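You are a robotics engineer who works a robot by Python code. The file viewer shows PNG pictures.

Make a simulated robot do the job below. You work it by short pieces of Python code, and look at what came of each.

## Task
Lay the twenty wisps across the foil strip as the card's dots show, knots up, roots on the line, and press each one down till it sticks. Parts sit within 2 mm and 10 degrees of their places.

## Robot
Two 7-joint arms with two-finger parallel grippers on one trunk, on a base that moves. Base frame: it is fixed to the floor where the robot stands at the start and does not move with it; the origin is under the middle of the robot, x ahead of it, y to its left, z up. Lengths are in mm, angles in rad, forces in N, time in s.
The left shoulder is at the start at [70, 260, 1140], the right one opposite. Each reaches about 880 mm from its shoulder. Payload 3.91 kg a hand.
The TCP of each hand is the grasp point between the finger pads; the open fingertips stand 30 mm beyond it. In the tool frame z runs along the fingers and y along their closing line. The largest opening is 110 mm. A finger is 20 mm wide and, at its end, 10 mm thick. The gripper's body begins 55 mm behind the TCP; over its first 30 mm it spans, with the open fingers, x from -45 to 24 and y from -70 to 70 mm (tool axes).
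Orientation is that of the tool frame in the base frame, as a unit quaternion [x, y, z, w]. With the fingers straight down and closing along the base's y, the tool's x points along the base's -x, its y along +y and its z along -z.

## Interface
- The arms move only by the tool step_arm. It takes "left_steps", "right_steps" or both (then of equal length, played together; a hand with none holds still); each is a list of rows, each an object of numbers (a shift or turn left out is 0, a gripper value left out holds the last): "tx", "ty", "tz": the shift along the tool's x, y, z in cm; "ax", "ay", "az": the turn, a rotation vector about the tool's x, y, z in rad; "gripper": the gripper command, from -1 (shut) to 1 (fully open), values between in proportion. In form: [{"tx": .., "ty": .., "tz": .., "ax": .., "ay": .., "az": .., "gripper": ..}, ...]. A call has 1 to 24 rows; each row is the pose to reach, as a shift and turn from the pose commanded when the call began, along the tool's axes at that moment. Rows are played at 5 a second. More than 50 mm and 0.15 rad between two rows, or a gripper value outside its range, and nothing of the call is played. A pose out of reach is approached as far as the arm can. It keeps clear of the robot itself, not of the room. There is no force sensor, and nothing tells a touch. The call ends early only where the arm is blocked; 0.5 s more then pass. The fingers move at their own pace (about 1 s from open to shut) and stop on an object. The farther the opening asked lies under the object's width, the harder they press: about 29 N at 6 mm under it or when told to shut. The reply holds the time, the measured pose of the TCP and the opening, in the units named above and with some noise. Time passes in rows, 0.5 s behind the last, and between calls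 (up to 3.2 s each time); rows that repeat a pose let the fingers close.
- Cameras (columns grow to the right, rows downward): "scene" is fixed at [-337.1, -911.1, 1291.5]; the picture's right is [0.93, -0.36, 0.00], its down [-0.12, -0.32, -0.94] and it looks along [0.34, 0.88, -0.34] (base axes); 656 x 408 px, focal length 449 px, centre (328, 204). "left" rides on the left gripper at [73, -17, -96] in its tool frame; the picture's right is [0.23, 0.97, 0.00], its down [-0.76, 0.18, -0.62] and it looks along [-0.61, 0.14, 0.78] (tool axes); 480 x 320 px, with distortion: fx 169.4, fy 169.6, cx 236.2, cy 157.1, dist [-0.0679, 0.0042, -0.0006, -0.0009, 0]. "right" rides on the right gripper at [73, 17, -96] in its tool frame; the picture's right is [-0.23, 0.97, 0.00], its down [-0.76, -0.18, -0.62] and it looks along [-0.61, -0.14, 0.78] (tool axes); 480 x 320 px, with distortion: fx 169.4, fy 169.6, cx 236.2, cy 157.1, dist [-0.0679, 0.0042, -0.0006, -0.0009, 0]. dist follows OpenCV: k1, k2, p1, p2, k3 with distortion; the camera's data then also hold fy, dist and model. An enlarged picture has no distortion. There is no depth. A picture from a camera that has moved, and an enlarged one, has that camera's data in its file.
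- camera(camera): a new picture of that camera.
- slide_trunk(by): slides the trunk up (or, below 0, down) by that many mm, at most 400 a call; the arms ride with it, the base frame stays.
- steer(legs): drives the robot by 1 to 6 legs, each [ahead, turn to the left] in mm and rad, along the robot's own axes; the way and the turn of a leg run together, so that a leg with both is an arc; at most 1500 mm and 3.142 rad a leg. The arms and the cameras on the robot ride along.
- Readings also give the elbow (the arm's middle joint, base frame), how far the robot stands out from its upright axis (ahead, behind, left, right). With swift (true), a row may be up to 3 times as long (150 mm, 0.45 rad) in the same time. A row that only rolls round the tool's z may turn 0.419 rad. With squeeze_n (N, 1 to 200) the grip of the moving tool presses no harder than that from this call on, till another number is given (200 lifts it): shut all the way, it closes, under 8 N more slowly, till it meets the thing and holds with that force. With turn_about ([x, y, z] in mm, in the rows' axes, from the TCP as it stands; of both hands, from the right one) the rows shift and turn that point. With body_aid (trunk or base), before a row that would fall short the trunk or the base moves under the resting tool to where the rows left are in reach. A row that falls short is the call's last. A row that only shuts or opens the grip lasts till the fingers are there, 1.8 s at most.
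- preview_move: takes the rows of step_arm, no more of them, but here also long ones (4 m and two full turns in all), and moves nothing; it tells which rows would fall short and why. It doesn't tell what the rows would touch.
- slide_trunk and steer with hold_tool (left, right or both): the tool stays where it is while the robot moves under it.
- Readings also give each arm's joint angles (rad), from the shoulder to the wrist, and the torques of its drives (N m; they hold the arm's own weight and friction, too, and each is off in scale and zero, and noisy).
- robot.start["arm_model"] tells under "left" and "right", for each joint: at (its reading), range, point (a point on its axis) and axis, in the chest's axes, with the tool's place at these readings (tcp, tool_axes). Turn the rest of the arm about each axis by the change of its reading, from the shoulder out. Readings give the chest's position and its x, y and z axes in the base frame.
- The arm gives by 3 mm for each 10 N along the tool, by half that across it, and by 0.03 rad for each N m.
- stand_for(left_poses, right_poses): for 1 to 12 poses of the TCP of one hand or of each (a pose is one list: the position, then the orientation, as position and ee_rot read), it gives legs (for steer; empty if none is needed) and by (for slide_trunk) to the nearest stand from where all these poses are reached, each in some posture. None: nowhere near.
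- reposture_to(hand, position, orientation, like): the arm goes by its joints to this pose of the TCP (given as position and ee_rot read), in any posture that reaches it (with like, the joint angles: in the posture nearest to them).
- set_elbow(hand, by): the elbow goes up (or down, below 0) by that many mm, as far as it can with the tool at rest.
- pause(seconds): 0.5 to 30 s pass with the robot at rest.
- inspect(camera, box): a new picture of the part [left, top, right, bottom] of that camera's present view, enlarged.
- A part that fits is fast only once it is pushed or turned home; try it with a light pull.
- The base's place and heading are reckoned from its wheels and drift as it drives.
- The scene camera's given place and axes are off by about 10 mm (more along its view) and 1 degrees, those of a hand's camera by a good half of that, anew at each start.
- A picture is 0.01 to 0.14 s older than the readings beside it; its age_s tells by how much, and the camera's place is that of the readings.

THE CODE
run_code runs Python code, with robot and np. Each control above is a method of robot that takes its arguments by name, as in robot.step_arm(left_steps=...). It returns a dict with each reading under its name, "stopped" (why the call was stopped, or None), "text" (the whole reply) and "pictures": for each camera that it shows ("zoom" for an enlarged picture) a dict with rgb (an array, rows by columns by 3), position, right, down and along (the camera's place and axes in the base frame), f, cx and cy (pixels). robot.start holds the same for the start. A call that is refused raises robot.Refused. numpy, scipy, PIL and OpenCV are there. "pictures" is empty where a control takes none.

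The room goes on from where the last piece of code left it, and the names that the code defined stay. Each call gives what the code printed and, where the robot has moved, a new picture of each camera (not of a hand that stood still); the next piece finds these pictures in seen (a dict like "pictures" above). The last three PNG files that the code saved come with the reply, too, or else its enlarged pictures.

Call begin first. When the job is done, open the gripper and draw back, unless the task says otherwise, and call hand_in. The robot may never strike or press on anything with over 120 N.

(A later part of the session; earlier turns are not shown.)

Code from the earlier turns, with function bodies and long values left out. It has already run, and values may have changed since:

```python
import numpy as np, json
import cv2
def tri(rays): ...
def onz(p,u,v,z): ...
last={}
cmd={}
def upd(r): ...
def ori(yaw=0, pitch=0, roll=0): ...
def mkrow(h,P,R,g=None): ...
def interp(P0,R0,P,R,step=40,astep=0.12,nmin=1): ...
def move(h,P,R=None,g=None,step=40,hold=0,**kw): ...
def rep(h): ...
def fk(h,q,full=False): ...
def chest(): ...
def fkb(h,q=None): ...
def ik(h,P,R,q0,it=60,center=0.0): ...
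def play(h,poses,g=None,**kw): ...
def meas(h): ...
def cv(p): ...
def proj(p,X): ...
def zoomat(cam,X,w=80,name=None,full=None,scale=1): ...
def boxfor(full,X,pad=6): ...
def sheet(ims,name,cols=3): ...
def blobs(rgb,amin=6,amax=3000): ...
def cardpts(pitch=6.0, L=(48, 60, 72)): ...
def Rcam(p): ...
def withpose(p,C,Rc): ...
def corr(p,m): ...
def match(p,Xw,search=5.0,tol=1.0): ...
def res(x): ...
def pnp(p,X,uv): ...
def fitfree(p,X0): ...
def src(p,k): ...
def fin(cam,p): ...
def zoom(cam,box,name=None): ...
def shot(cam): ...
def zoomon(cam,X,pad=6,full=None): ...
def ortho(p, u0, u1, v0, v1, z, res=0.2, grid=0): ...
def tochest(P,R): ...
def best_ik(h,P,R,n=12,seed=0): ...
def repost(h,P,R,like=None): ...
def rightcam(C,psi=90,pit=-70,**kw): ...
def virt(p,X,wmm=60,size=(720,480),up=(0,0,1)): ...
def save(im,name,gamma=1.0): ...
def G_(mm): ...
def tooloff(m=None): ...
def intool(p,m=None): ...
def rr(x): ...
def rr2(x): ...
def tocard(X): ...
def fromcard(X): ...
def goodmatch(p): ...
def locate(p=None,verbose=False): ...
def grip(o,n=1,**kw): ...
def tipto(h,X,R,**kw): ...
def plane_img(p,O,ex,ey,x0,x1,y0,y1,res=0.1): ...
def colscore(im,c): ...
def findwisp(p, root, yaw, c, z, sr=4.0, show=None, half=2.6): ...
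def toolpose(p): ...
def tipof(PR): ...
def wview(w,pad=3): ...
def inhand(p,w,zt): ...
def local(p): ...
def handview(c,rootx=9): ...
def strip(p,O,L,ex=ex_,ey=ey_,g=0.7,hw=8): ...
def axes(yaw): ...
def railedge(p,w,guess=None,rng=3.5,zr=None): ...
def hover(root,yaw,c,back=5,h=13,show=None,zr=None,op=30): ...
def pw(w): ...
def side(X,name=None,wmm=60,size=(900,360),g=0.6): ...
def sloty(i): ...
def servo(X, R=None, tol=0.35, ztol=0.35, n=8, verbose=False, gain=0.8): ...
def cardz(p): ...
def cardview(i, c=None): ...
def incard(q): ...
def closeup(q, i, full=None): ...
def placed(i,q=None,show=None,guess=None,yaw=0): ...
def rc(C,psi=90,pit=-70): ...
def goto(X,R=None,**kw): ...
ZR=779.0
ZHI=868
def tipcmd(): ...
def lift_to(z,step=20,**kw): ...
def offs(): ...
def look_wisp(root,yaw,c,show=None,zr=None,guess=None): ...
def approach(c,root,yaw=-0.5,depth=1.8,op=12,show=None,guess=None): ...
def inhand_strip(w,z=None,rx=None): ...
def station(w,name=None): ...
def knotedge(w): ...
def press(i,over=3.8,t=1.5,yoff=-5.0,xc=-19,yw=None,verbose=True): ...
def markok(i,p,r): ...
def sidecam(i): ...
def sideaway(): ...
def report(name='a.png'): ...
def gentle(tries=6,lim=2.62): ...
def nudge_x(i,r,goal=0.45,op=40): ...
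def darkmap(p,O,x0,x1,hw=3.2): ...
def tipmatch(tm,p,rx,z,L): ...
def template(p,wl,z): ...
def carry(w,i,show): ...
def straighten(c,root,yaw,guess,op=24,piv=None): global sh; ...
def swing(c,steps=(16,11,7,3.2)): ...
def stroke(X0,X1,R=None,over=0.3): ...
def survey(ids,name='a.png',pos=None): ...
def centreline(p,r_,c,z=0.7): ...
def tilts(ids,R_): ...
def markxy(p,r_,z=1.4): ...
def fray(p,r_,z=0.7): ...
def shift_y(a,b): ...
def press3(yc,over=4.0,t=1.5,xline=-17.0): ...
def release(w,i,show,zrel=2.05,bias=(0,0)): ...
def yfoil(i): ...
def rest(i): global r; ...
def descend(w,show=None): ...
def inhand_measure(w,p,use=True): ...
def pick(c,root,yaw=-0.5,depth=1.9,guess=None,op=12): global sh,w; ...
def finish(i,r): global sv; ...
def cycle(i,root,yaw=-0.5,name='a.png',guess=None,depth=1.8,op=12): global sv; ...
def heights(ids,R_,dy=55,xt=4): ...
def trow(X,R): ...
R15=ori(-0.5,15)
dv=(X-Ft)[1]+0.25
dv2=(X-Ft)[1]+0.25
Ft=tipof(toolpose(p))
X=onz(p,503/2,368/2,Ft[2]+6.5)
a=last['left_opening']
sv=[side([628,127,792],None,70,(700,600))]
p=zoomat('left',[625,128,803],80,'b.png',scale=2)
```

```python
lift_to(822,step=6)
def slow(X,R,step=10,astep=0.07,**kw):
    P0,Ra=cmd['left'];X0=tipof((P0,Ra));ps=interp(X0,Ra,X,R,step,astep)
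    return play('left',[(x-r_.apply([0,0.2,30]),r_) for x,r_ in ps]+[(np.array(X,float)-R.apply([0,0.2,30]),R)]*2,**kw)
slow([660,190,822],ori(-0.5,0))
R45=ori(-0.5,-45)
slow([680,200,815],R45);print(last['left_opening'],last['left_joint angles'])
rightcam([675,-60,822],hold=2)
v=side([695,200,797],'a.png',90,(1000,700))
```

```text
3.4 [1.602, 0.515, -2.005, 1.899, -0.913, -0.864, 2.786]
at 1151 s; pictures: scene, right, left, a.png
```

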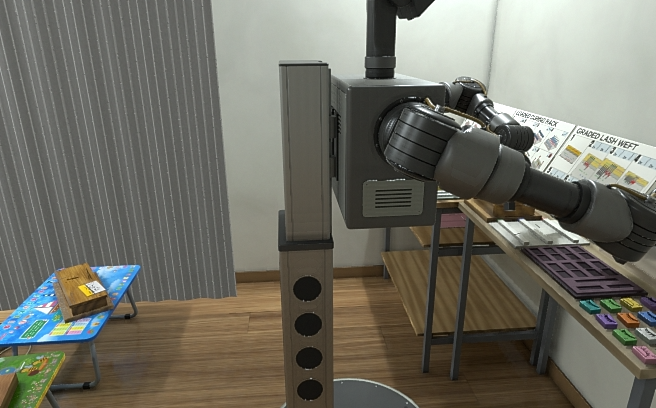

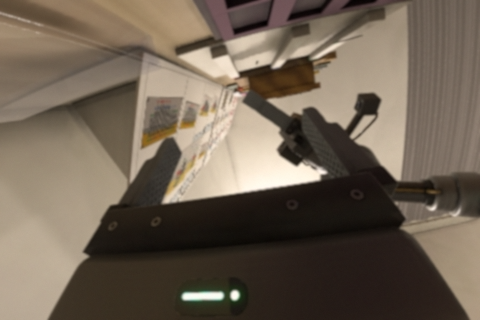

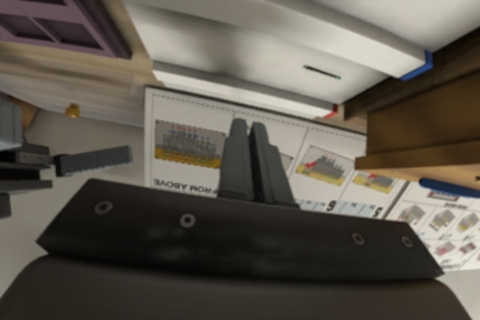

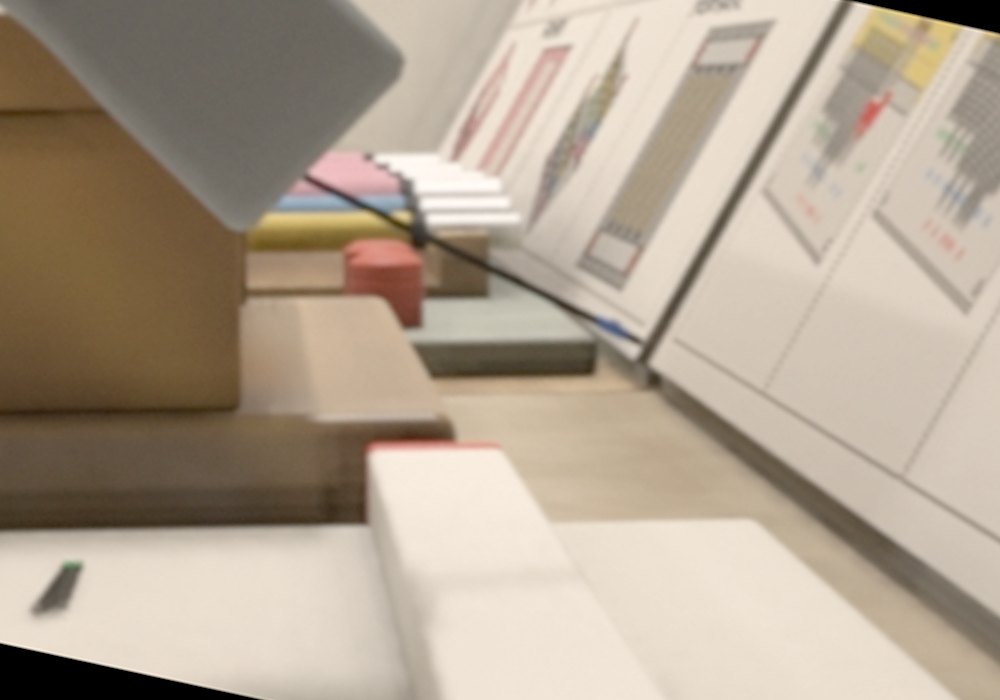

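```python
slow([684,200,794],R45,step=5)
sv=[side([695,200,786],None,80,(800,400))]
slow([684,200,787],R45,step=1.5)
sv.append(side([695,200,786],None,80,(800,400)));print(last['left_opening']);sheet(sv,'a.png',1)
```

```text
3.4
at 1154 s; pictures: scene, left, a.png
```

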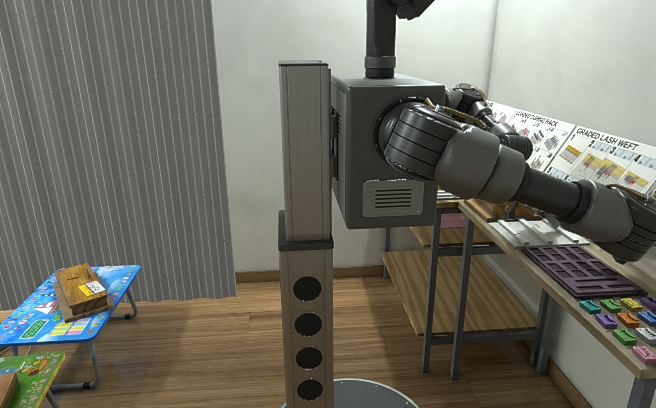

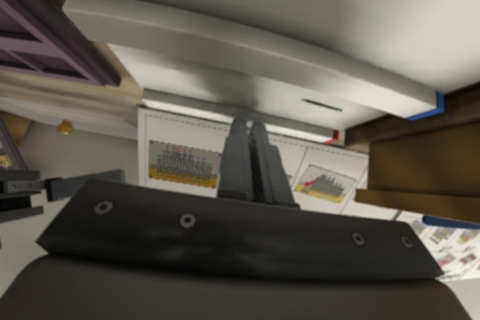

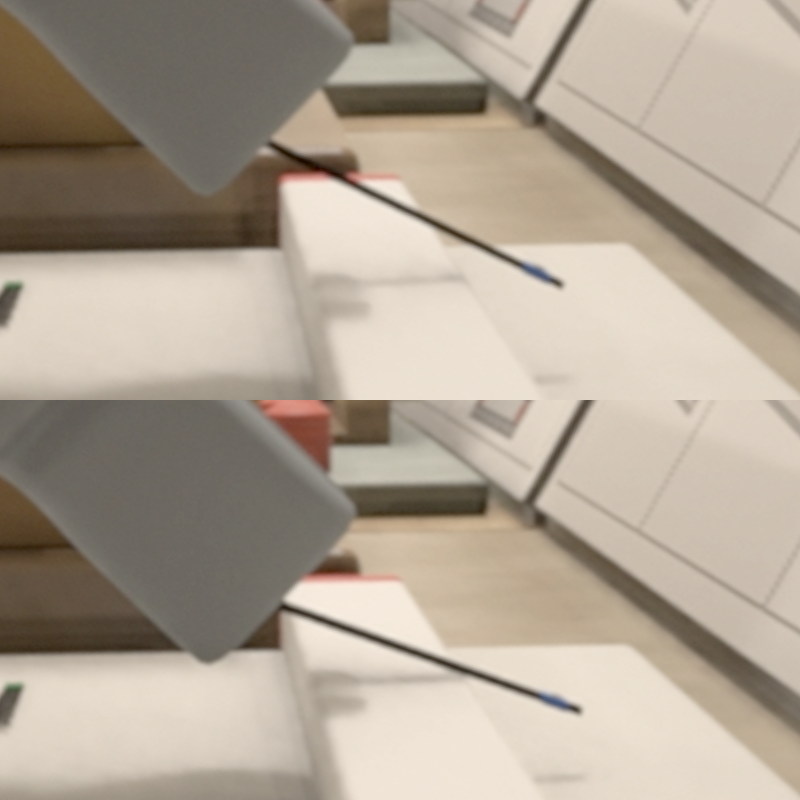

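```python
slow([684,200,782.5],R45,step=1.5)
sv=[side([695,200,783],None,80,(800,400))]
slow([684,200,779.3],R45,step=1.2)
sv.append(side([695,200,783],None,80,(800,400)));print(last['left_opening']);sheet(sv,'a.png',1)
```

```text
3.4
at 1156 s; pictures: scene, left, a.png
```

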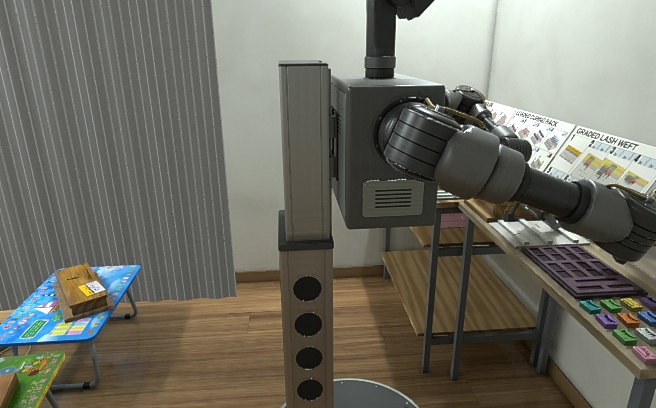

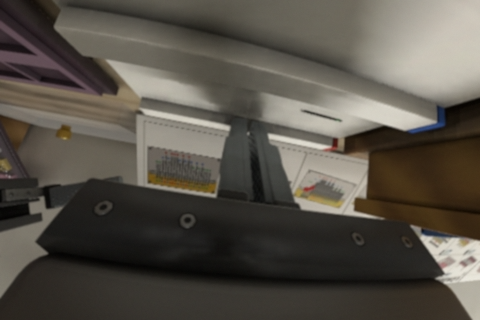

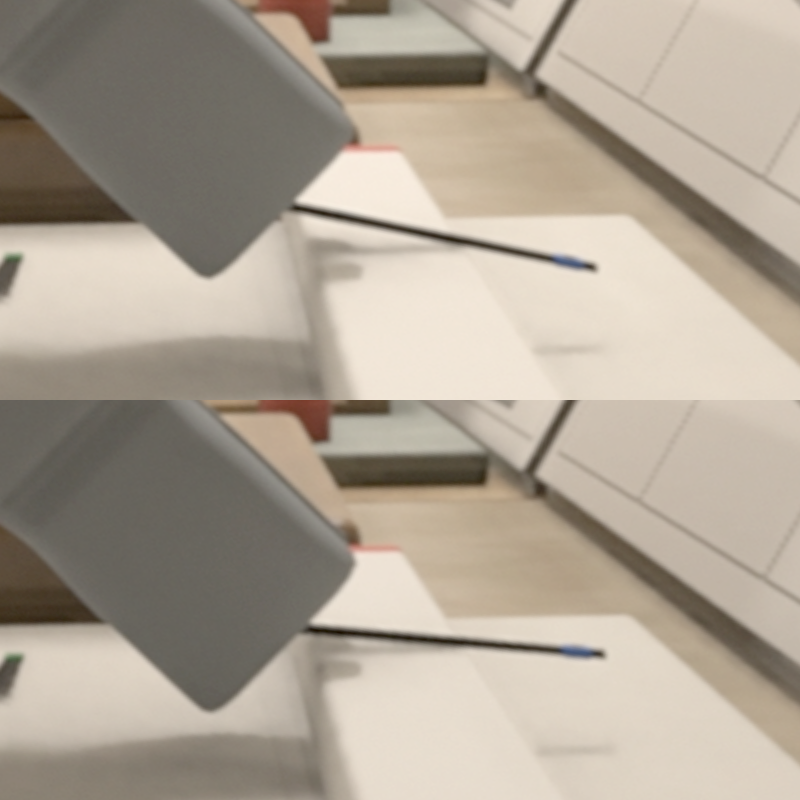

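```python
slow([684,200,778.3],R45,step=1.2)
grip(14,squeeze_n=200);upd(robot.pause(seconds=0.5))
sv=[side([695,200,783],None,80,(800,400))]
slow([678,200,795],R45,step=4);slow([685,200,830],R45,step=12);slow([712,200,830],ori(-0.5,0),step=12,astep=0.12)
sv.append(side([695,200,783],None,80,(800,400)));sheet(sv,'a.png',1)
rightcam([605,-110,890],hold=1)
sh=[];w=look_wisp([717,200],-0.5,'B',sh,guess=14);pw(w);sheet(sh,'b.png',1)
```

```text
{'root': array([715.17, 199.45, 779.8 ]), 'yaw': np.float64(-0.43), 'n': np.int64(31), 'knot': np.int64(897), 'c': 'B', 'd': array([-0.72, -0.06, -0.09]), 'dm': array([-0.7, -0.9, -0.7]), 'ovh': np.float64(13.9), 'es': np.float64(0.04)}
at 1165 s; pictures: scene, right, left, a.png, b.png
```

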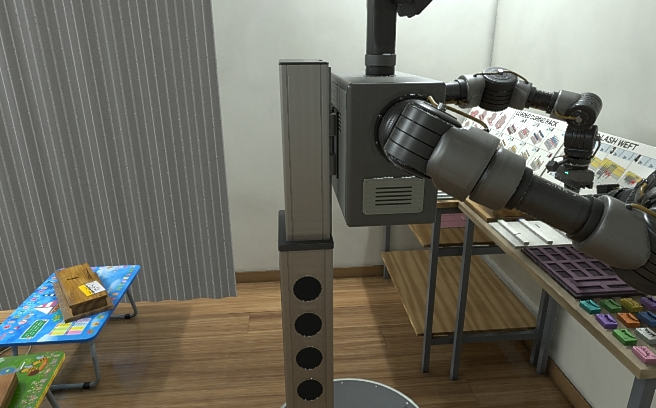

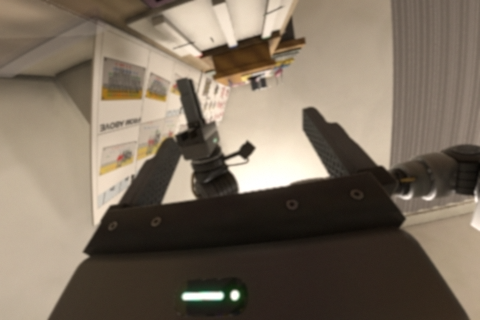

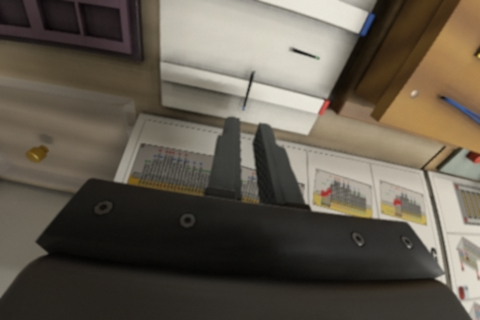

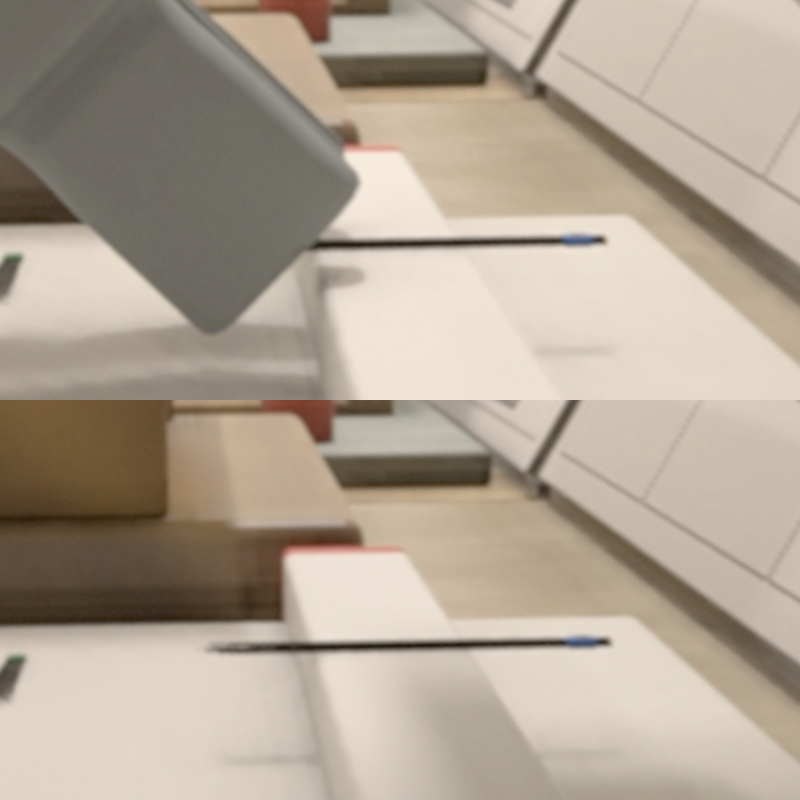

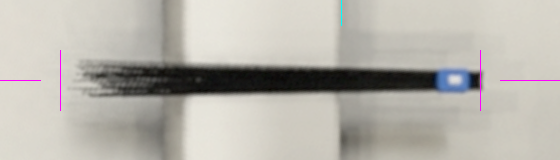

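```python
def gentle(tries=7,lim=2.62):
    for k in range(tries):
        grip(8,squeeze_n=200);upd(robot.pause(seconds=0.5))
        grip(2.35,squeeze_n=2);a=last['left_opening'];upd(robot.pause(seconds=0.8));b=last['left_opening']
        if b>4:upd(robot.pause(seconds=1.5));a=b=last['left_opening']
        print('  close',a,b)
        if min(a,b)<=lim and b<3.0:return True
    return False
cycle(17,[715.5,199.6],guess=13.9,depth=1.9)
```

```text
== place 17 B
wisp B [717.11 200.31 779.8 ] yaw -0.4 ovh 13.8 rootx -0.1 dz [ 0.53  2.2   0.57 -0.14  1.   -0.91] open 12.3
down: pic z 777.9 meas z 777.6 local (array([-0.45, -0.26,  2.7 ]), np.float64(0.1))
  close 2.8 2.8
  close 2.4 2.4
station: centre 1.68 mm above the tips, slope -0.3 deg, n 31, fit 0.01, sc 10.06, finger slope -0.5, open 2.4
in hand: root x from pre-grip -0.15, from knot None, from tip 0.25 (fit 0.004) -> 0.25
in hand: root x from pre-grip -0.15, from knot None, from tip 1.25 (fit 0.116) -> 0.25
before release: tries 1 err [-0.4   0.22 -2.13] ang [-0.47 -0.14 -0.12] n 27 open 2.4
after release: err [ 0.46  0.13 -1.57] open 9.6
{'root': array([ -5.45, -37.7 ,   0.7 ]), 'yaw': np.float64(-0.79), 'n': np.int64(31), 'knot': np.int64(439), 'c': 'B', 'err': array([-0.45, -0.2 ]), 'tiperr': np.float64(0.38)}
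white mark 0.76
before the press:
15 B mark height 1.71 (miss 0.02), tip height 0.52, mark-tip 1.20
16 R mark height 1.73 (miss 0.00), tip height 0.91, mark-tip 0.83
17 B mark height 1.84 (miss 0.03), tip height 0.42, mark-tip 1.43
press: tip [ -7.39 -40.37   2.05] wanted y -40.7 ang [-0.17 -6.07 -0.04] shoulder torque change -4.1 travel past contact 4.4
{'root': array([ -5.41, -37.67,   0.7 ]), 'yaw': np.float64(-0.81), 'n': np.int64(31), 'knot': np.int64(443), 'c': 'B', 'err': array([-0.41, -0.17]), 'tiperr': np.float64(0.43)}
neighbour moved by [0.03 0.02] 0.01
15 B mark height 1.73 (miss 0.00), tip height 0.53, mark-tip 1.19
16 R mark height 1.72 (miss 0.04), tip height 0.90, mark-tip 0.82
17 B mark height 1.74 (miss 0.02), tip height 0.56, mark-tip 1.18
at 1207 s; pictures: scene, left, a.png
```

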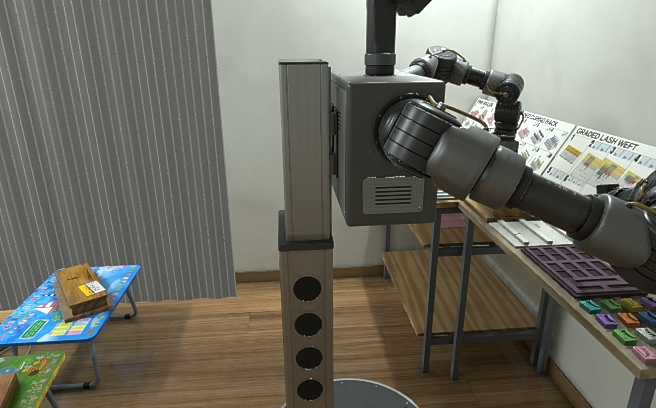

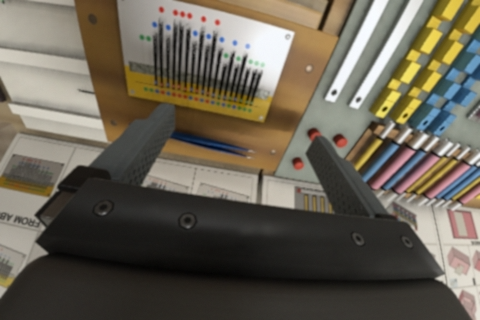

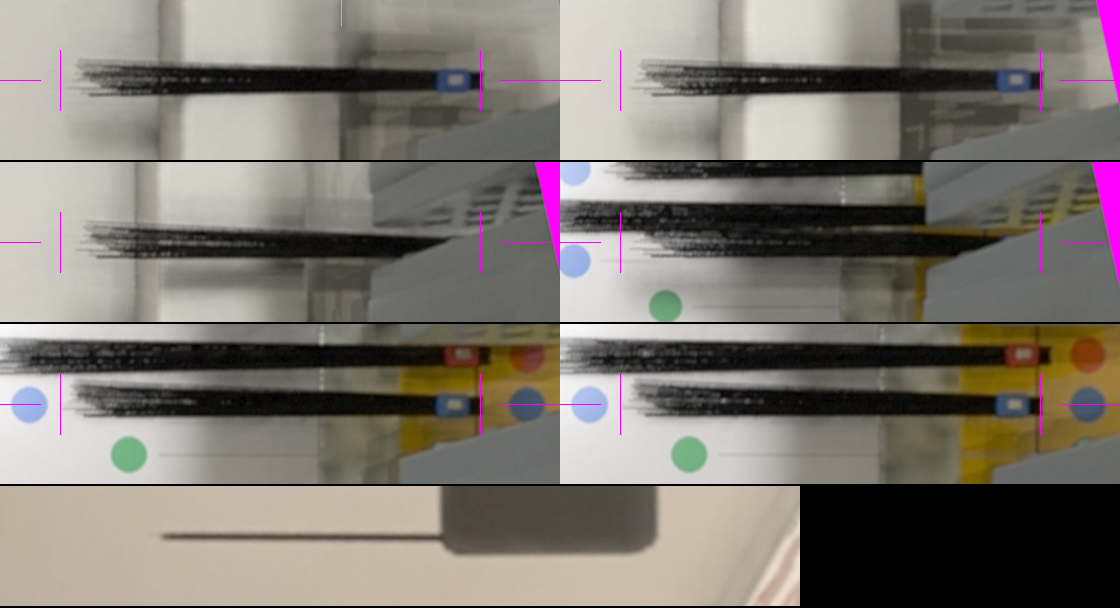

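```python
print(robot.preview_move(left_steps=[trow([569,169,868],ori(-0.5)),trow([569,169,776],ori(-0.5))])['text'])
w,pv=straighten('G',[564.5,176.4],25,5.8,op=28)
p=zoom('left',[205,85,305,152]);save(cv2.resize(p['rgb'],None,fx=2,fy=2),'b.png',0.7)
```

```text
every row is in reach
{'root': array([562.34, 176.83, 779.8 ]), 'yaw': np.float64(24.89), 'n': np.int64(19), 'knot': np.int64(912), 'c': 'G', 'd': array([0.53, 0.29, 0.31]), 'dm': array([ 0.53,  1.35, -0.6 ]), 'ovh': np.float64(5.4), 'es': np.float64(0.04)}
{'root': array([562.69, 176.84, 779.8 ]), 'yaw': np.float64(25.0), 'n': np.int64(20), 'knot': np.int64(932), 'c': 'G', 'd': array([0.06, 0.17, 0.67]), 'dm': array([ 0.26,  0.77, -0.6 ]), 'ovh': np.float64(5.0), 'es': np.float64(0.07)}
pivot [546.45 169.26 779.8 ] T [569.83 169.1  776.26]
at 1213 s; pictures: scene, left, b.png
```

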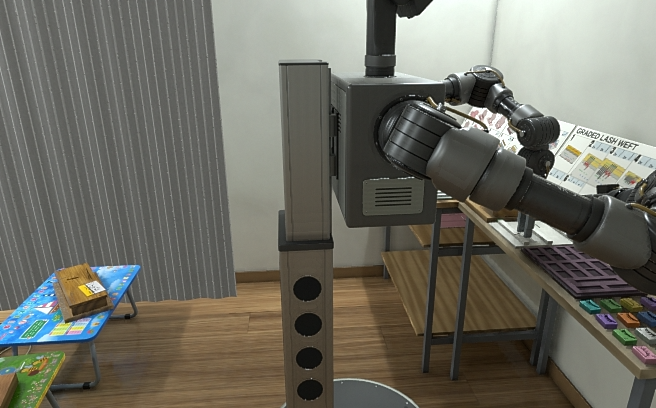

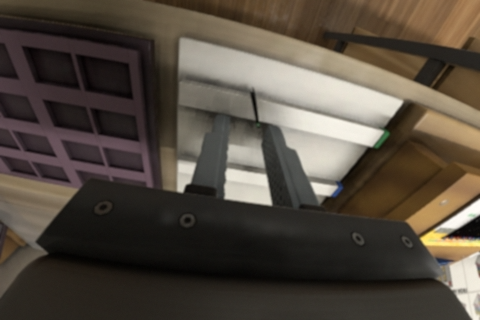

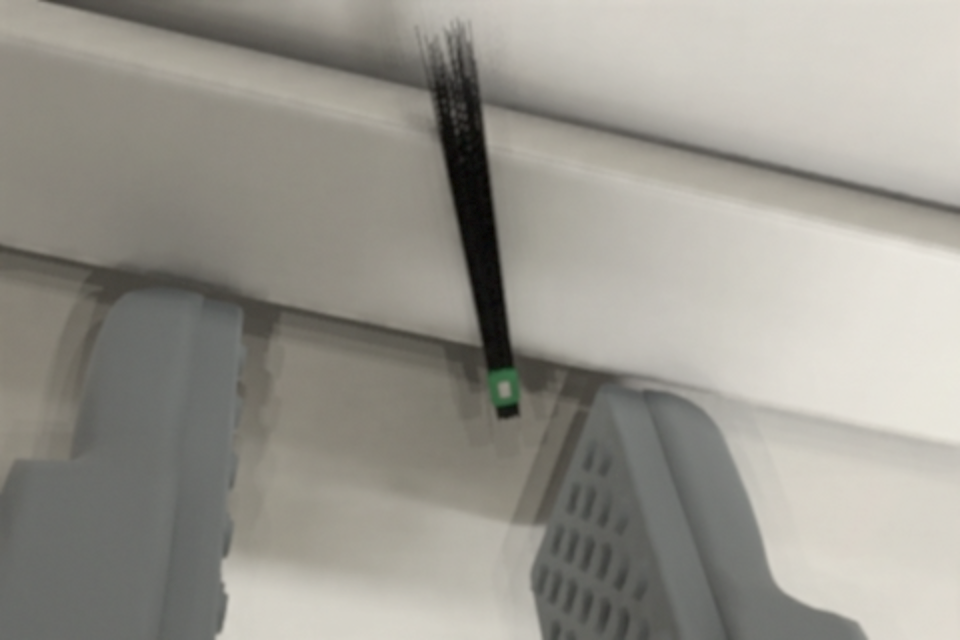

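```python
def swing(c,steps,rx):
    for o in steps:
        grip(o,squeeze_n=3);upd(robot.pause(seconds=0.5));print(o,last['left_opening'],end='; ')
    grip(12,squeeze_n=200)
    p=handview(c,rx);save(cv2.resize(p['rgb'],None,fx=2,fy=2),'a.png',0.7);wl=findwisp(p,[rx,0],0,c,3.3,sr=5,show=sh);pw(wl)
    lift_to(ZR+10,step=4,hold=1)
    P,R=toolpose(shot('left'));return tipof((P,R))[:2]+wl['root'][:2],wl['yaw']-0.5
root,yw=swing('G',(19,14,9,3.8),-5.5);print(root,yw);sheet(sh,'b.png',2)
```

```text
19 23.0; 14 14.5; 9 10.4; 3.8 3.4; {'root': array([-6.89, -0.53,  3.3 ]), 'yaw': np.float64(-0.29), 'n': np.int64(20), 'knot': np.int64(950), 'c': 'G'}
[564.74 169.06] -0.7907673074971938
at 1221 s; pictures: scene, left, a.png, b.png
```

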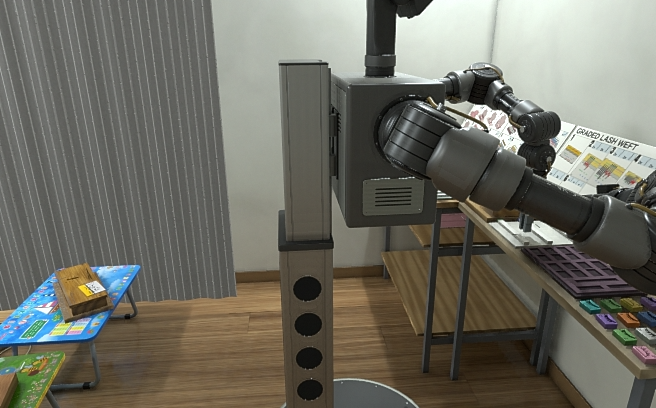

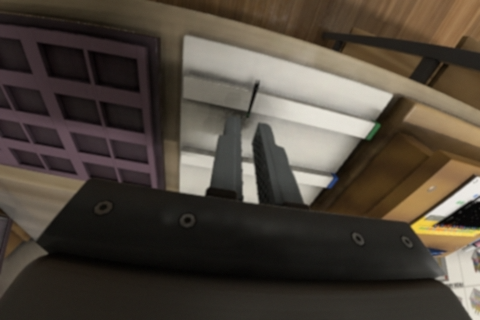

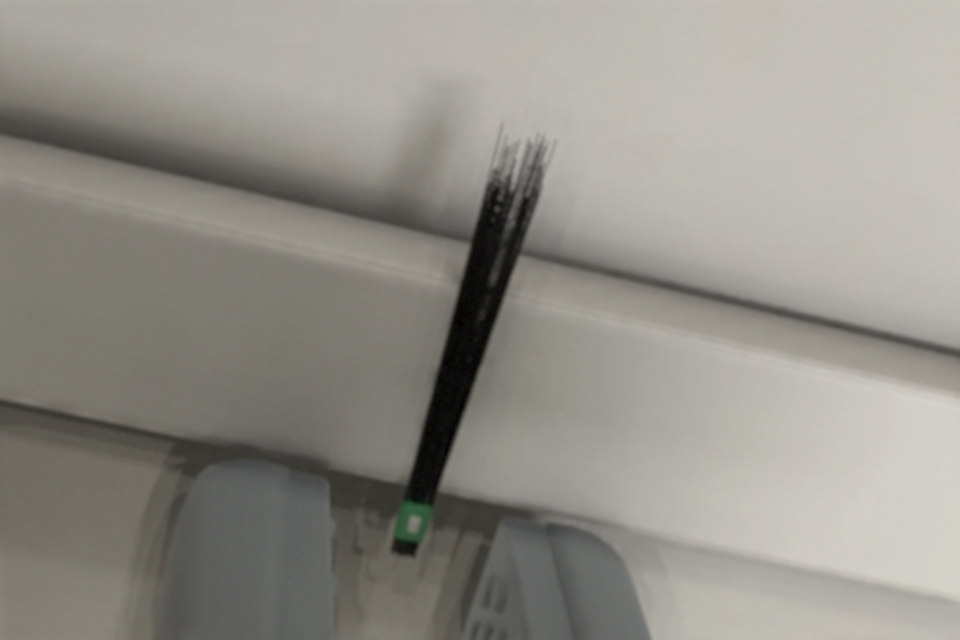

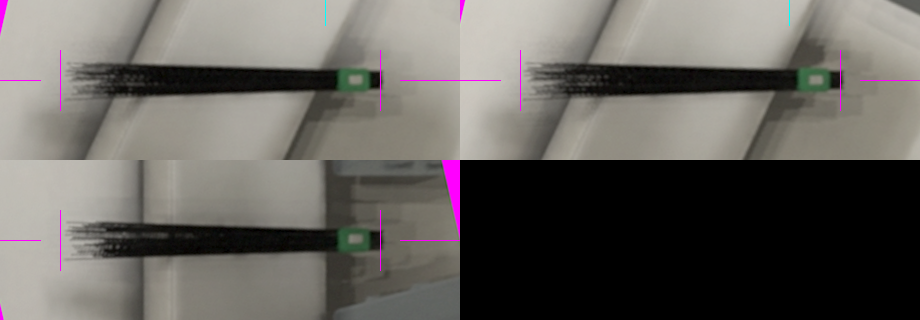

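```python
w=look_wisp(root,-0.8,'G',None,guess=5.4);pw(w)
d=w['d'];tipu=w['root'][0]-32-d[0];vv=w['root'][1]-d[1]+0.2;dz=np.mean([w['d'][2],w['dm'][2]+0.6,0.3])
Rp=ori(-0.5)
print(robot.preview_move(left_steps=[trow([tipu-14,vv,ZR+10],Rp),trow([tipu-14,vv,ZR-3],Rp)])['text'],last['left_joint angles'])
```

```text
{'root': array([564.35, 168.99, 779.8 ]), 'yaw': np.float64(-0.82), 'n': np.int64(21), 'knot': np.int64(950), 'c': 'G', 'd': array([1.79, 0.5 , 0.78]), 'dm': array([ 0.41,  0.69, -0.3 ]), 'ovh': np.float64(5.1), 'es': np.float64(0.13)}
every row is in reach [1.712, 0.346, -2.044, 1.717, -1.133, 0.073, 2.915]
at 1221 s; pictures: scene, 3800_zoom.png
```

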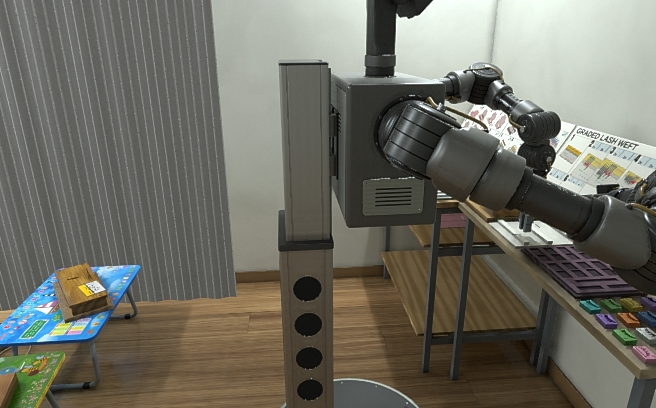

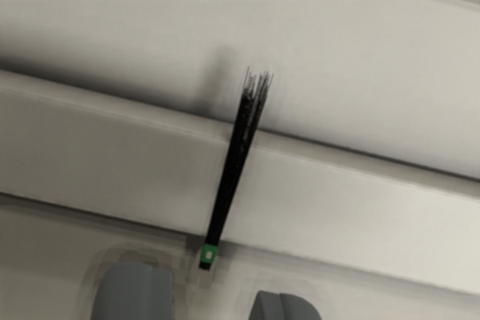

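```python
x0=w['root'][0]-41.8-d[0]
tipto('left',[x0-4,vv-2,ZR+10],Rp,g=-1,step=15,hold=3)
tipto('left',[x0-4,vv-2,ZR-3.5-dz],Rp,step=4,hold=1)
tipto('left',[x0+4,vv-2,ZR-3.5-dz],Rp,step=1.0,hold=2)
tipto('left',[x0-3,vv-2,ZR-3.5-dz],Rp,step=4);lift_to(ZR+14,step=6)
tipto('left',[570,vv,ZR+14],Rp,g=G_(12),step=15,hold=3)
sh=[];w=look_wisp(root+[4,0],-0.8,'G',sh,guess=9);pw(w);sheet(sh,'b.png',1)
```

```text
{'root': array([566.53, 170.06, 779.8 ]), 'yaw': np.float64(0.69), 'n': np.int64(20), 'knot': np.int64(894), 'c': 'G', 'd': array([1.14, 2.21, 0.15]), 'dm': array([1.48, 1.26, 0.2 ]), 'ovh': np.float64(8.7), 'es': np.float64(0.06)}
at 1230 s; pictures: scene, left, b.png
```

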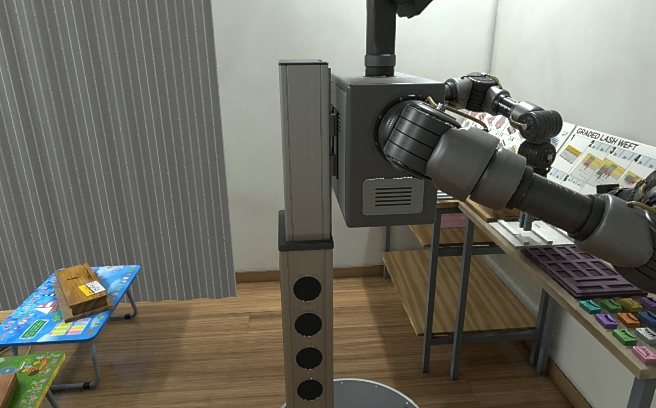

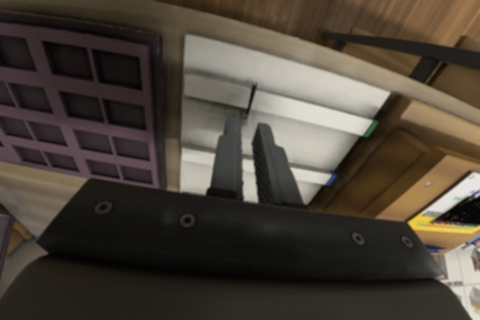

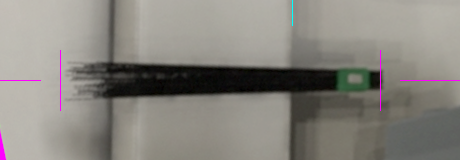

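```python
cycle(18,w['root'][:2],yaw=0.5,guess=8.7,depth=1.9)
```

```text
== place 18 G
wisp G [567.33 170.91 779.8 ] yaw 0.8 ovh 8.6 rootx -3.6 dz [ 0.5  -0.1   1.93  1.9   0.27 -0.04] open 11.9
down: pic z 777.3 meas z 776.0 local (array([-3.64,  0.84,  2.7 ]), np.float64(-0.0))
  close 2.6 2.6
station: centre 2.91 mm above the tips, slope 2.1 deg, n 23, fit 0.01, sc 10.02, finger slope -0.5, open 2.6
in hand: root x from pre-grip -3.97, from knot -3.52, from tip -3.67 (fit 0.003) -> -3.60
in hand: root x from pre-grip -3.97, from knot -3.52, from tip -3.67 (fit 0.109) -> -3.60
before release: tries 6 err [-0.01 -0.15 -1.85] ang [-0.45 -0.28 -0.07] n 26 open 2.6
after release: err [-0.29 -0.12 -1.46] open 9.3
{'root': array([ -4.6 , -42.27,   0.7 ]), 'yaw': np.float64(-0.31), 'n': np.int64(21), 'knot': np.int64(800), 'c': 'G', 'err': array([0.4 , 0.23]), 'tiperr': np.float64(0.4)}
white mark 0.61
before the press:
16 R mark height 1.71 (miss 0.04), tip height 0.81, mark-tip 0.91
17 B mark height 1.71 (miss 0.02), tip height 0.51, mark-tip 1.20
18 G mark height 1.90 (miss 0.04), tip height 0.24, mark-tip 1.66
press: tip [ -8.3  -44.9    2.02] wanted y -45.5 ang [-0.25 -6.24  0.07] shoulder torque change -5.7 travel past contact 4.4
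{'root': array([ -4.66, -42.34,   0.7 ]), 'yaw': np.float64(-0.55), 'n': np.int64(21), 'knot': np.int64(798), 'c': 'G', 'err': array([0.34, 0.16]), 'tiperr': np.float64(0.47)}
neighbour moved by [ 0.02 -0.05] -0.05
16 R mark height 1.72 (miss 0.01), tip height 0.85, mark-tip 0.87
17 B mark height 1.77 (miss 0.01), tip height 0.55, mark-tip 1.22
18 G mark height 1.61 (miss 0.02), tip height 0.46, mark-tip 1.15
at 1273 s; pictures: scene, left, a.png
```

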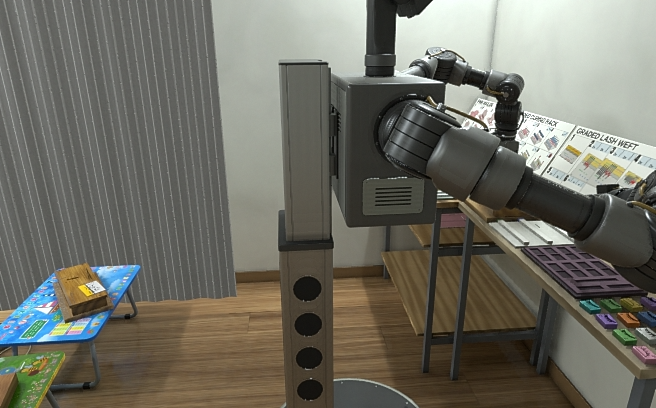

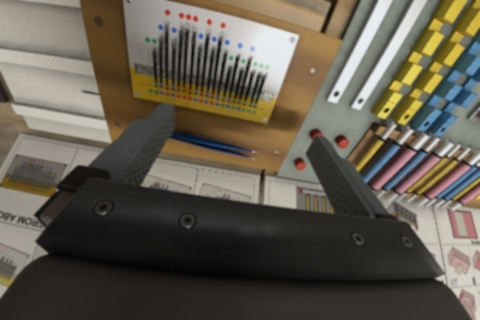

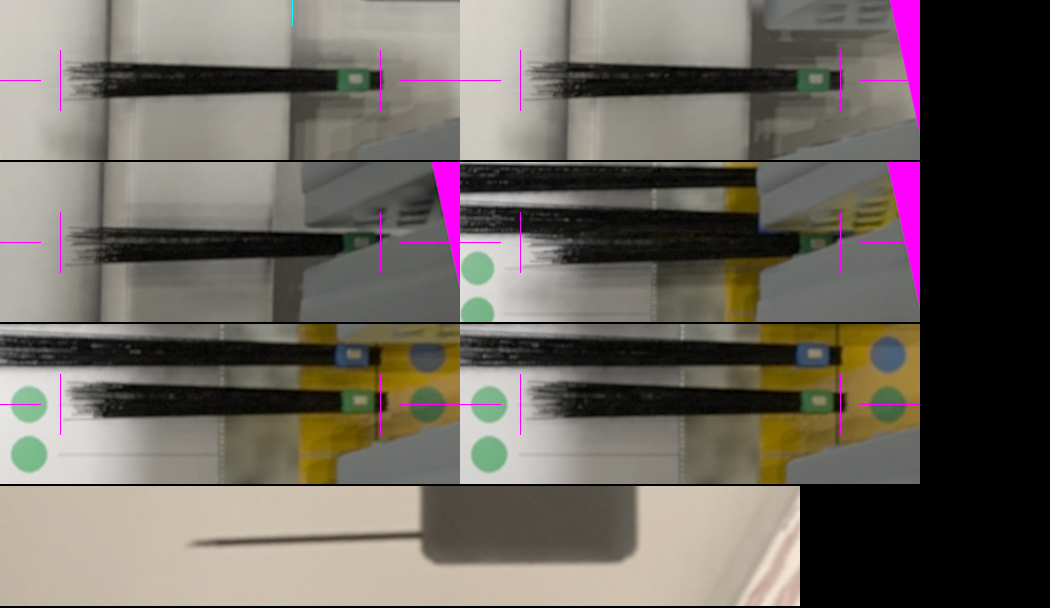

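```python
ZF=769.3
tipto('left',[655,240,ZHI],ori(0),g=G_(14),step=40)
print(robot.preview_move(left_steps=[trow([655,240,ZHI],ori(-90)),trow([655,240,ZHI],ori(-170))])['text'])
for y in(-90,-180,-270):tipto('left',[655,240,ZHI],ori(y))
print(last['left_joint angles'])
tipto('left',[654,259,ZF+25],ori(90),step=20,hold=2)
w0=dict(root=np.array([654,259,ZF+0.8]),yaw=88,c='G');p=wview(w0,6)
sh=[];w=findwisp(p,[654,259],88,'G',ZF+0.8,sr=7,show=sh);pw(w);print(offs())
save(cv2.resize(p['rgb'],None,fx=2,fy=2),'a.png',0.8);sheet(sh,'b.png',1)
```

```text
every row is in reach
[1.902, 0.349, -2.218, 1.414, -1.093, 0.391, -2.094]
{'root': array([653.43, 257.91, 770.1 ]), 'yaw': np.float64(88.02), 'n': np.int64(21), 'knot': np.int64(894), 'c': 'G'}
(array([-1.59, -0.68,  0.53]), array([-0.48, -0.31,  0.9 ]))
at 1286 s; pictures: scene, left, a.png, b.png
```

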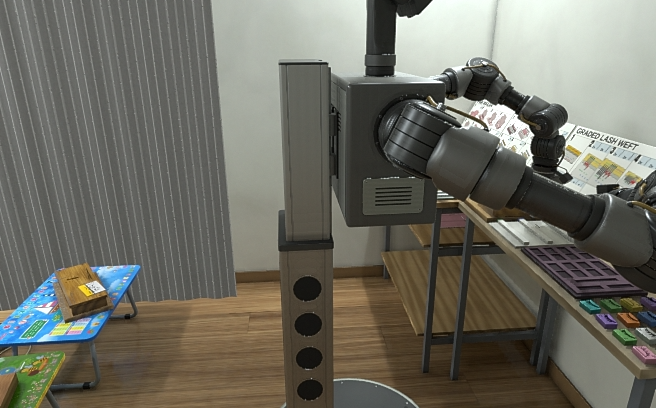

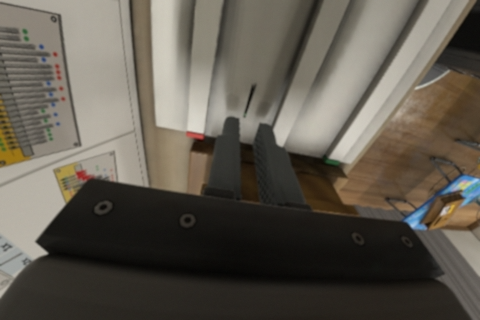

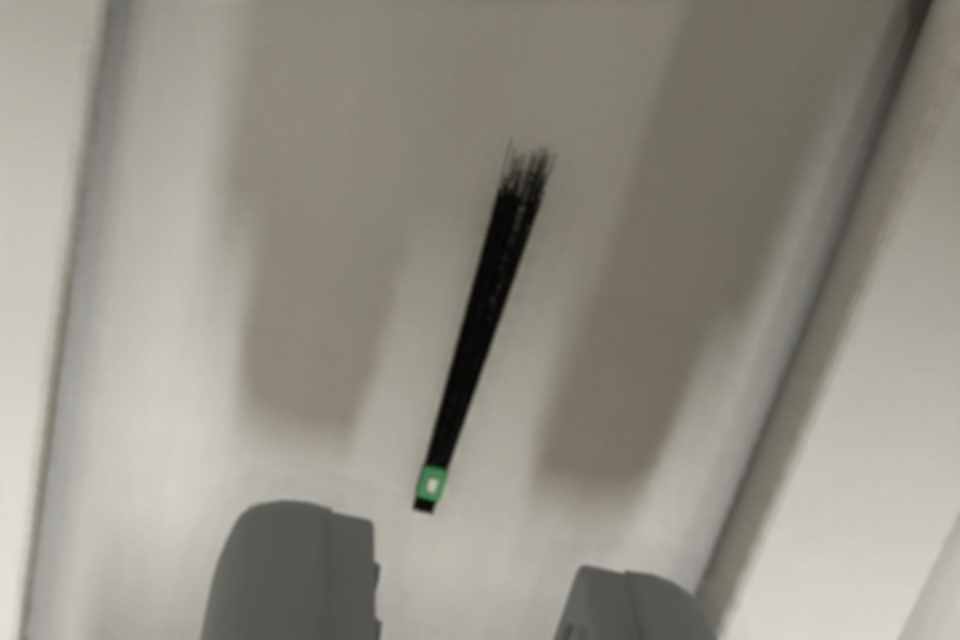

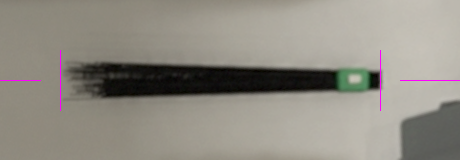

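```python
Rg=ori(88);ex,ey=axes(88)
T=w['root']+3*ex-(tipof(toolpose(p))-tipcmd())*[1,1,0]
tipto('left',[T[0],T[1],ZF+5],Rg,g=G_(10),step=8,hold=3)
p=wview(w,4);w=findwisp(p,w['root'],88,'G',ZF+0.8);d=tipof(toolpose(p))-tipcmd();pw(w)
T=w['root']+3*ex-d*[1,1,0]+0.25*np.array([-ex[1],ex[0],0])
for z in(3,2,1,0,-1):
    tipto('left',[T[0],T[1],ZF+z],Rg,hold=1);p=handview('G',-3);wl=findwisp(p,[-3,0],0,'G',1.0)
    print(z,'pic z %.2f meas z %.2f'%(tipof(toolpose(shot('left')))[2],tipof(meas('left'))[2]),last['left_joint torques'][:4],None if wl is None else(wl['root'],round(wl['yaw'],1)))
save(cv2.resize(p['rgb'],None,fx=2,fy=2),'a.png',0.8)
```

```text
{'root': array([654.75, 258.25, 770.1 ]), 'yaw': np.float64(87.98), 'n': np.int64(21), 'knot': np.int64(869), 'c': 'G'}
3 pic z 773.06 meas z 773.00 [25.75, -1.01, 6.61, -1.76] (array([-5.42, -0.3 ,  1.  ]), np.float64(-0.3))
2 pic z 772.09 meas z 770.70 [26.13, -0.52, 6.74, -1.4] (array([-4.59, -0.14,  1.  ]), np.float64(-0.2))
1 pic z 770.40 meas z 770.50 [26.13, 0.11, 6.83, -1.32] (array([-3.26, -0.31,  1.  ]), np.float64(-0.3))
0 pic z 770.84 meas z 769.20 [26.08, -0.78, 6.53, -1.34] (array([-2.84, -0.05,  1.  ]), np.float64(-0.3))
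-1 pic z 770.54 meas z 768.90 [25.56, -1.09, 6.34, -1.6] (array([-2.51,  0.48,  1.  ]), np.float64(-0.2))
at 1290 s; pictures: scene, left, a.png
```

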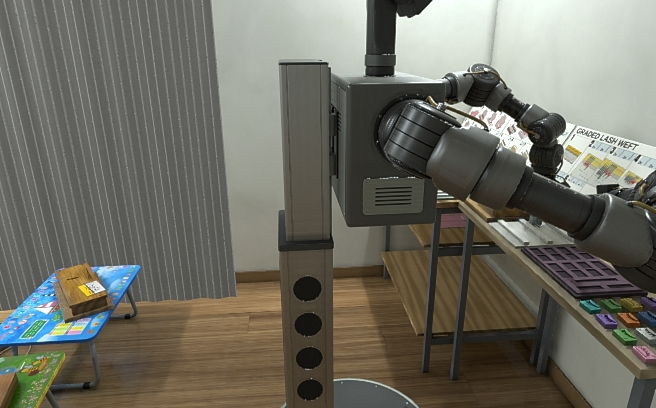

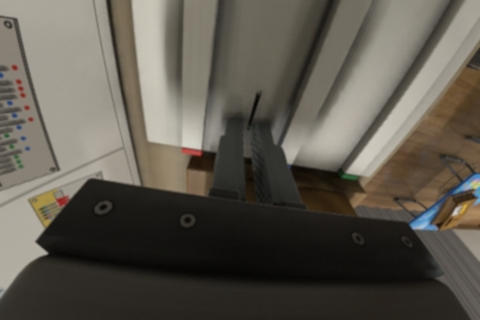

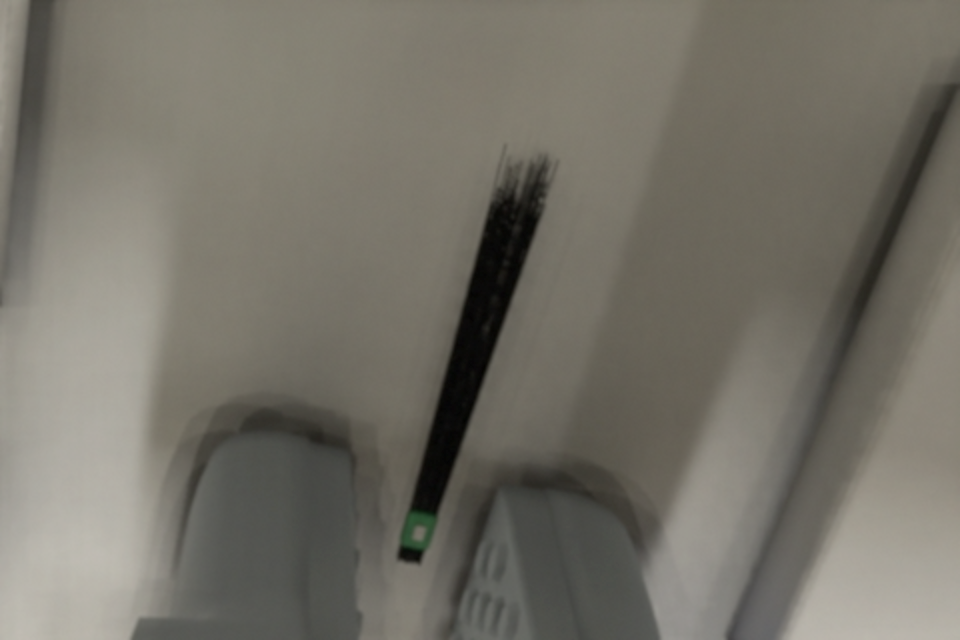

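```python
for z in(-1.7,-2.4):
    tipto('left',[T[0],T[1],ZF+z],Rg,hold=1);p=handview('G',-3);wl=findwisp(p,[-3,0],0,'G',1.0)
    print(z,'pic z %.2f meas z %.2f'%(tipof(toolpose(shot('left')))[2],tipof(meas('left'))[2]),last['left_joint torques'][:4],None if wl is None else(wl['root'],round(wl['yaw'],1)))
```

```text
-1.7 pic z 769.55 meas z 768.00 [24.74, -0.84, 6.02, -1.21] (array([-2.31,  0.96,  1.  ]), np.float64(-0.2))
-2.4 pic z 769.53 meas z 768.00 [24.49, 0.84, 5.36, -1.87] (array([-2.3 ,  0.92,  1.  ]), np.float64(-0.2))
at 1291 s; pictures: scene, 3996_zoom.png, 4000_zoom.png
```

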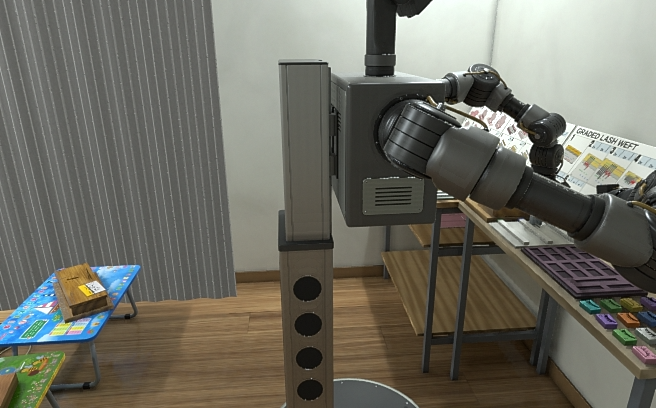

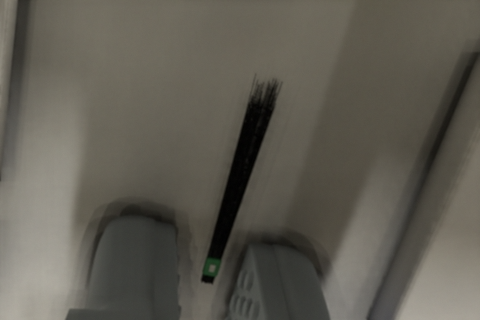

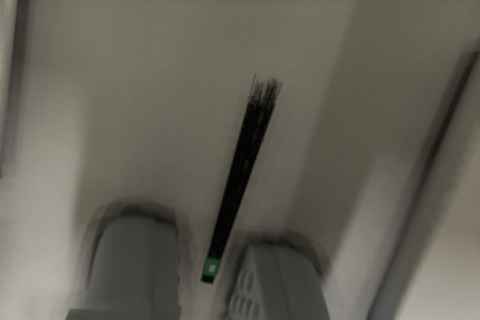

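```python
print(tipcmd(), T, wl)
```

```text
[654.8  261.45 766.9 ] [654.8  261.45 770.1 ] {'root': array([-2.3 ,  0.92,  1.  ]), 'yaw': np.float64(-0.2282829070268989), 'n': 21, 'knot': 858, 'c': 'G', 'w': array([2.3, 2.3, 2.4, 2.5, 2.5, 2.6, 2.7, 2.7, 2.7, 2.9, 2.9, 2.9, 2.9, 3.1, 3.1, 3.1, 3.3, 3.3, 3.3, 3.4, 3.5])}
at 1291 s; pictures: none, as the robot has not moved
```

```python
sh=[]
ex,ey=axes(88)
X=tipcmd();print(X, 'ey',ey)
# centre on the wisp, just touching the floor
p=handview('G',-2.3);wl=findwisp(p,[-2.3,0.9],0,'G',1.0,show=sh);print(wl['root'],wl['yaw'])
X2=X.copy();X2[2]=ZF+1.0;tipto('left',X2,Rg,hold=1)
X2[:2]+=(ey*wl['root'][1])[:2];tipto('left',X2,Rg,hold=1)
X2[2]=ZF-1.9;tipto('left',X2,Rg,hold=2,step=1.5)
p=handview('G',-2.3);wl=findwisp(p,[-2.3,0],0,'G',1.0,show=sh);print(wl['root'],wl['yaw'],last['left_opening'])
sheet(sh,'a.png',1);save(p,'b.png',0.7)
```

```text
[654.8  261.45 766.9 ] ey [ 1.   -0.03  0.  ]
[-2.23  0.91  1.  ] -0.16182607445415934
[-2.67  1.39  1.  ] -0.18778790782026894 10.1
at 1293 s; pictures: scene, a.png, b.png
```

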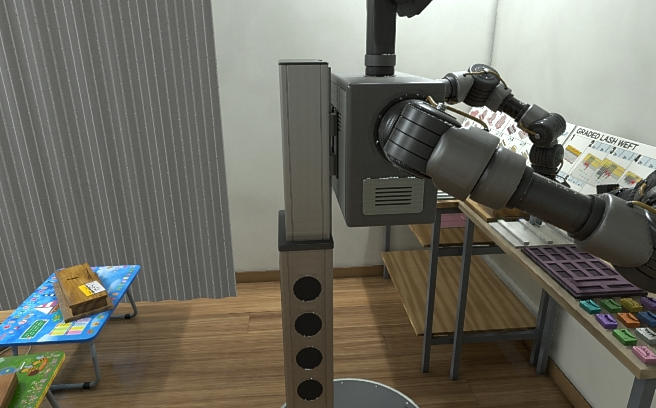

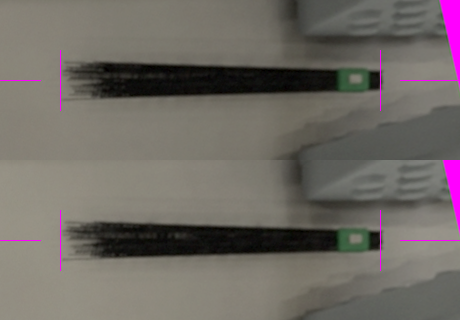

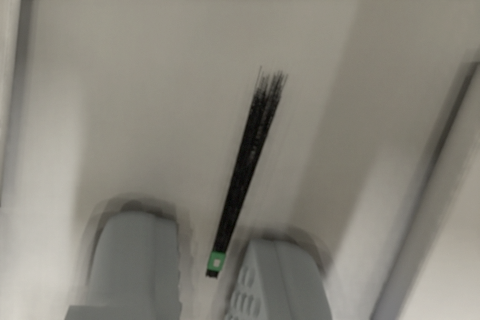

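```python
sh=[]
X2=tipcmd();X2[2]=ZF+1.0;tipto('left',X2,Rg,hold=1)
X2[:2]-=(ey*1.2)[:2];tipto('left',X2,Rg,hold=1)
X2[2]=ZF-1.9;tipto('left',X2,Rg,hold=2,step=1.5)
p=handview('G',-2.3);wl=findwisp(p,[-2.5,0],0,'G',1.0,show=sh);print(wl['root'],wl['yaw'],last['left_opening'],last['left_position'] if 'left_position' in last else list(last.keys()))
sheet(sh,'a.png',1);save(p,'b.png',0.7)
```

```text
[-3.19 -0.11  1.  ] -0.1873460789991353 10.1 [699.1, 89.6, 798.2]
at 1295 s; pictures: scene, a.png, b.png
```

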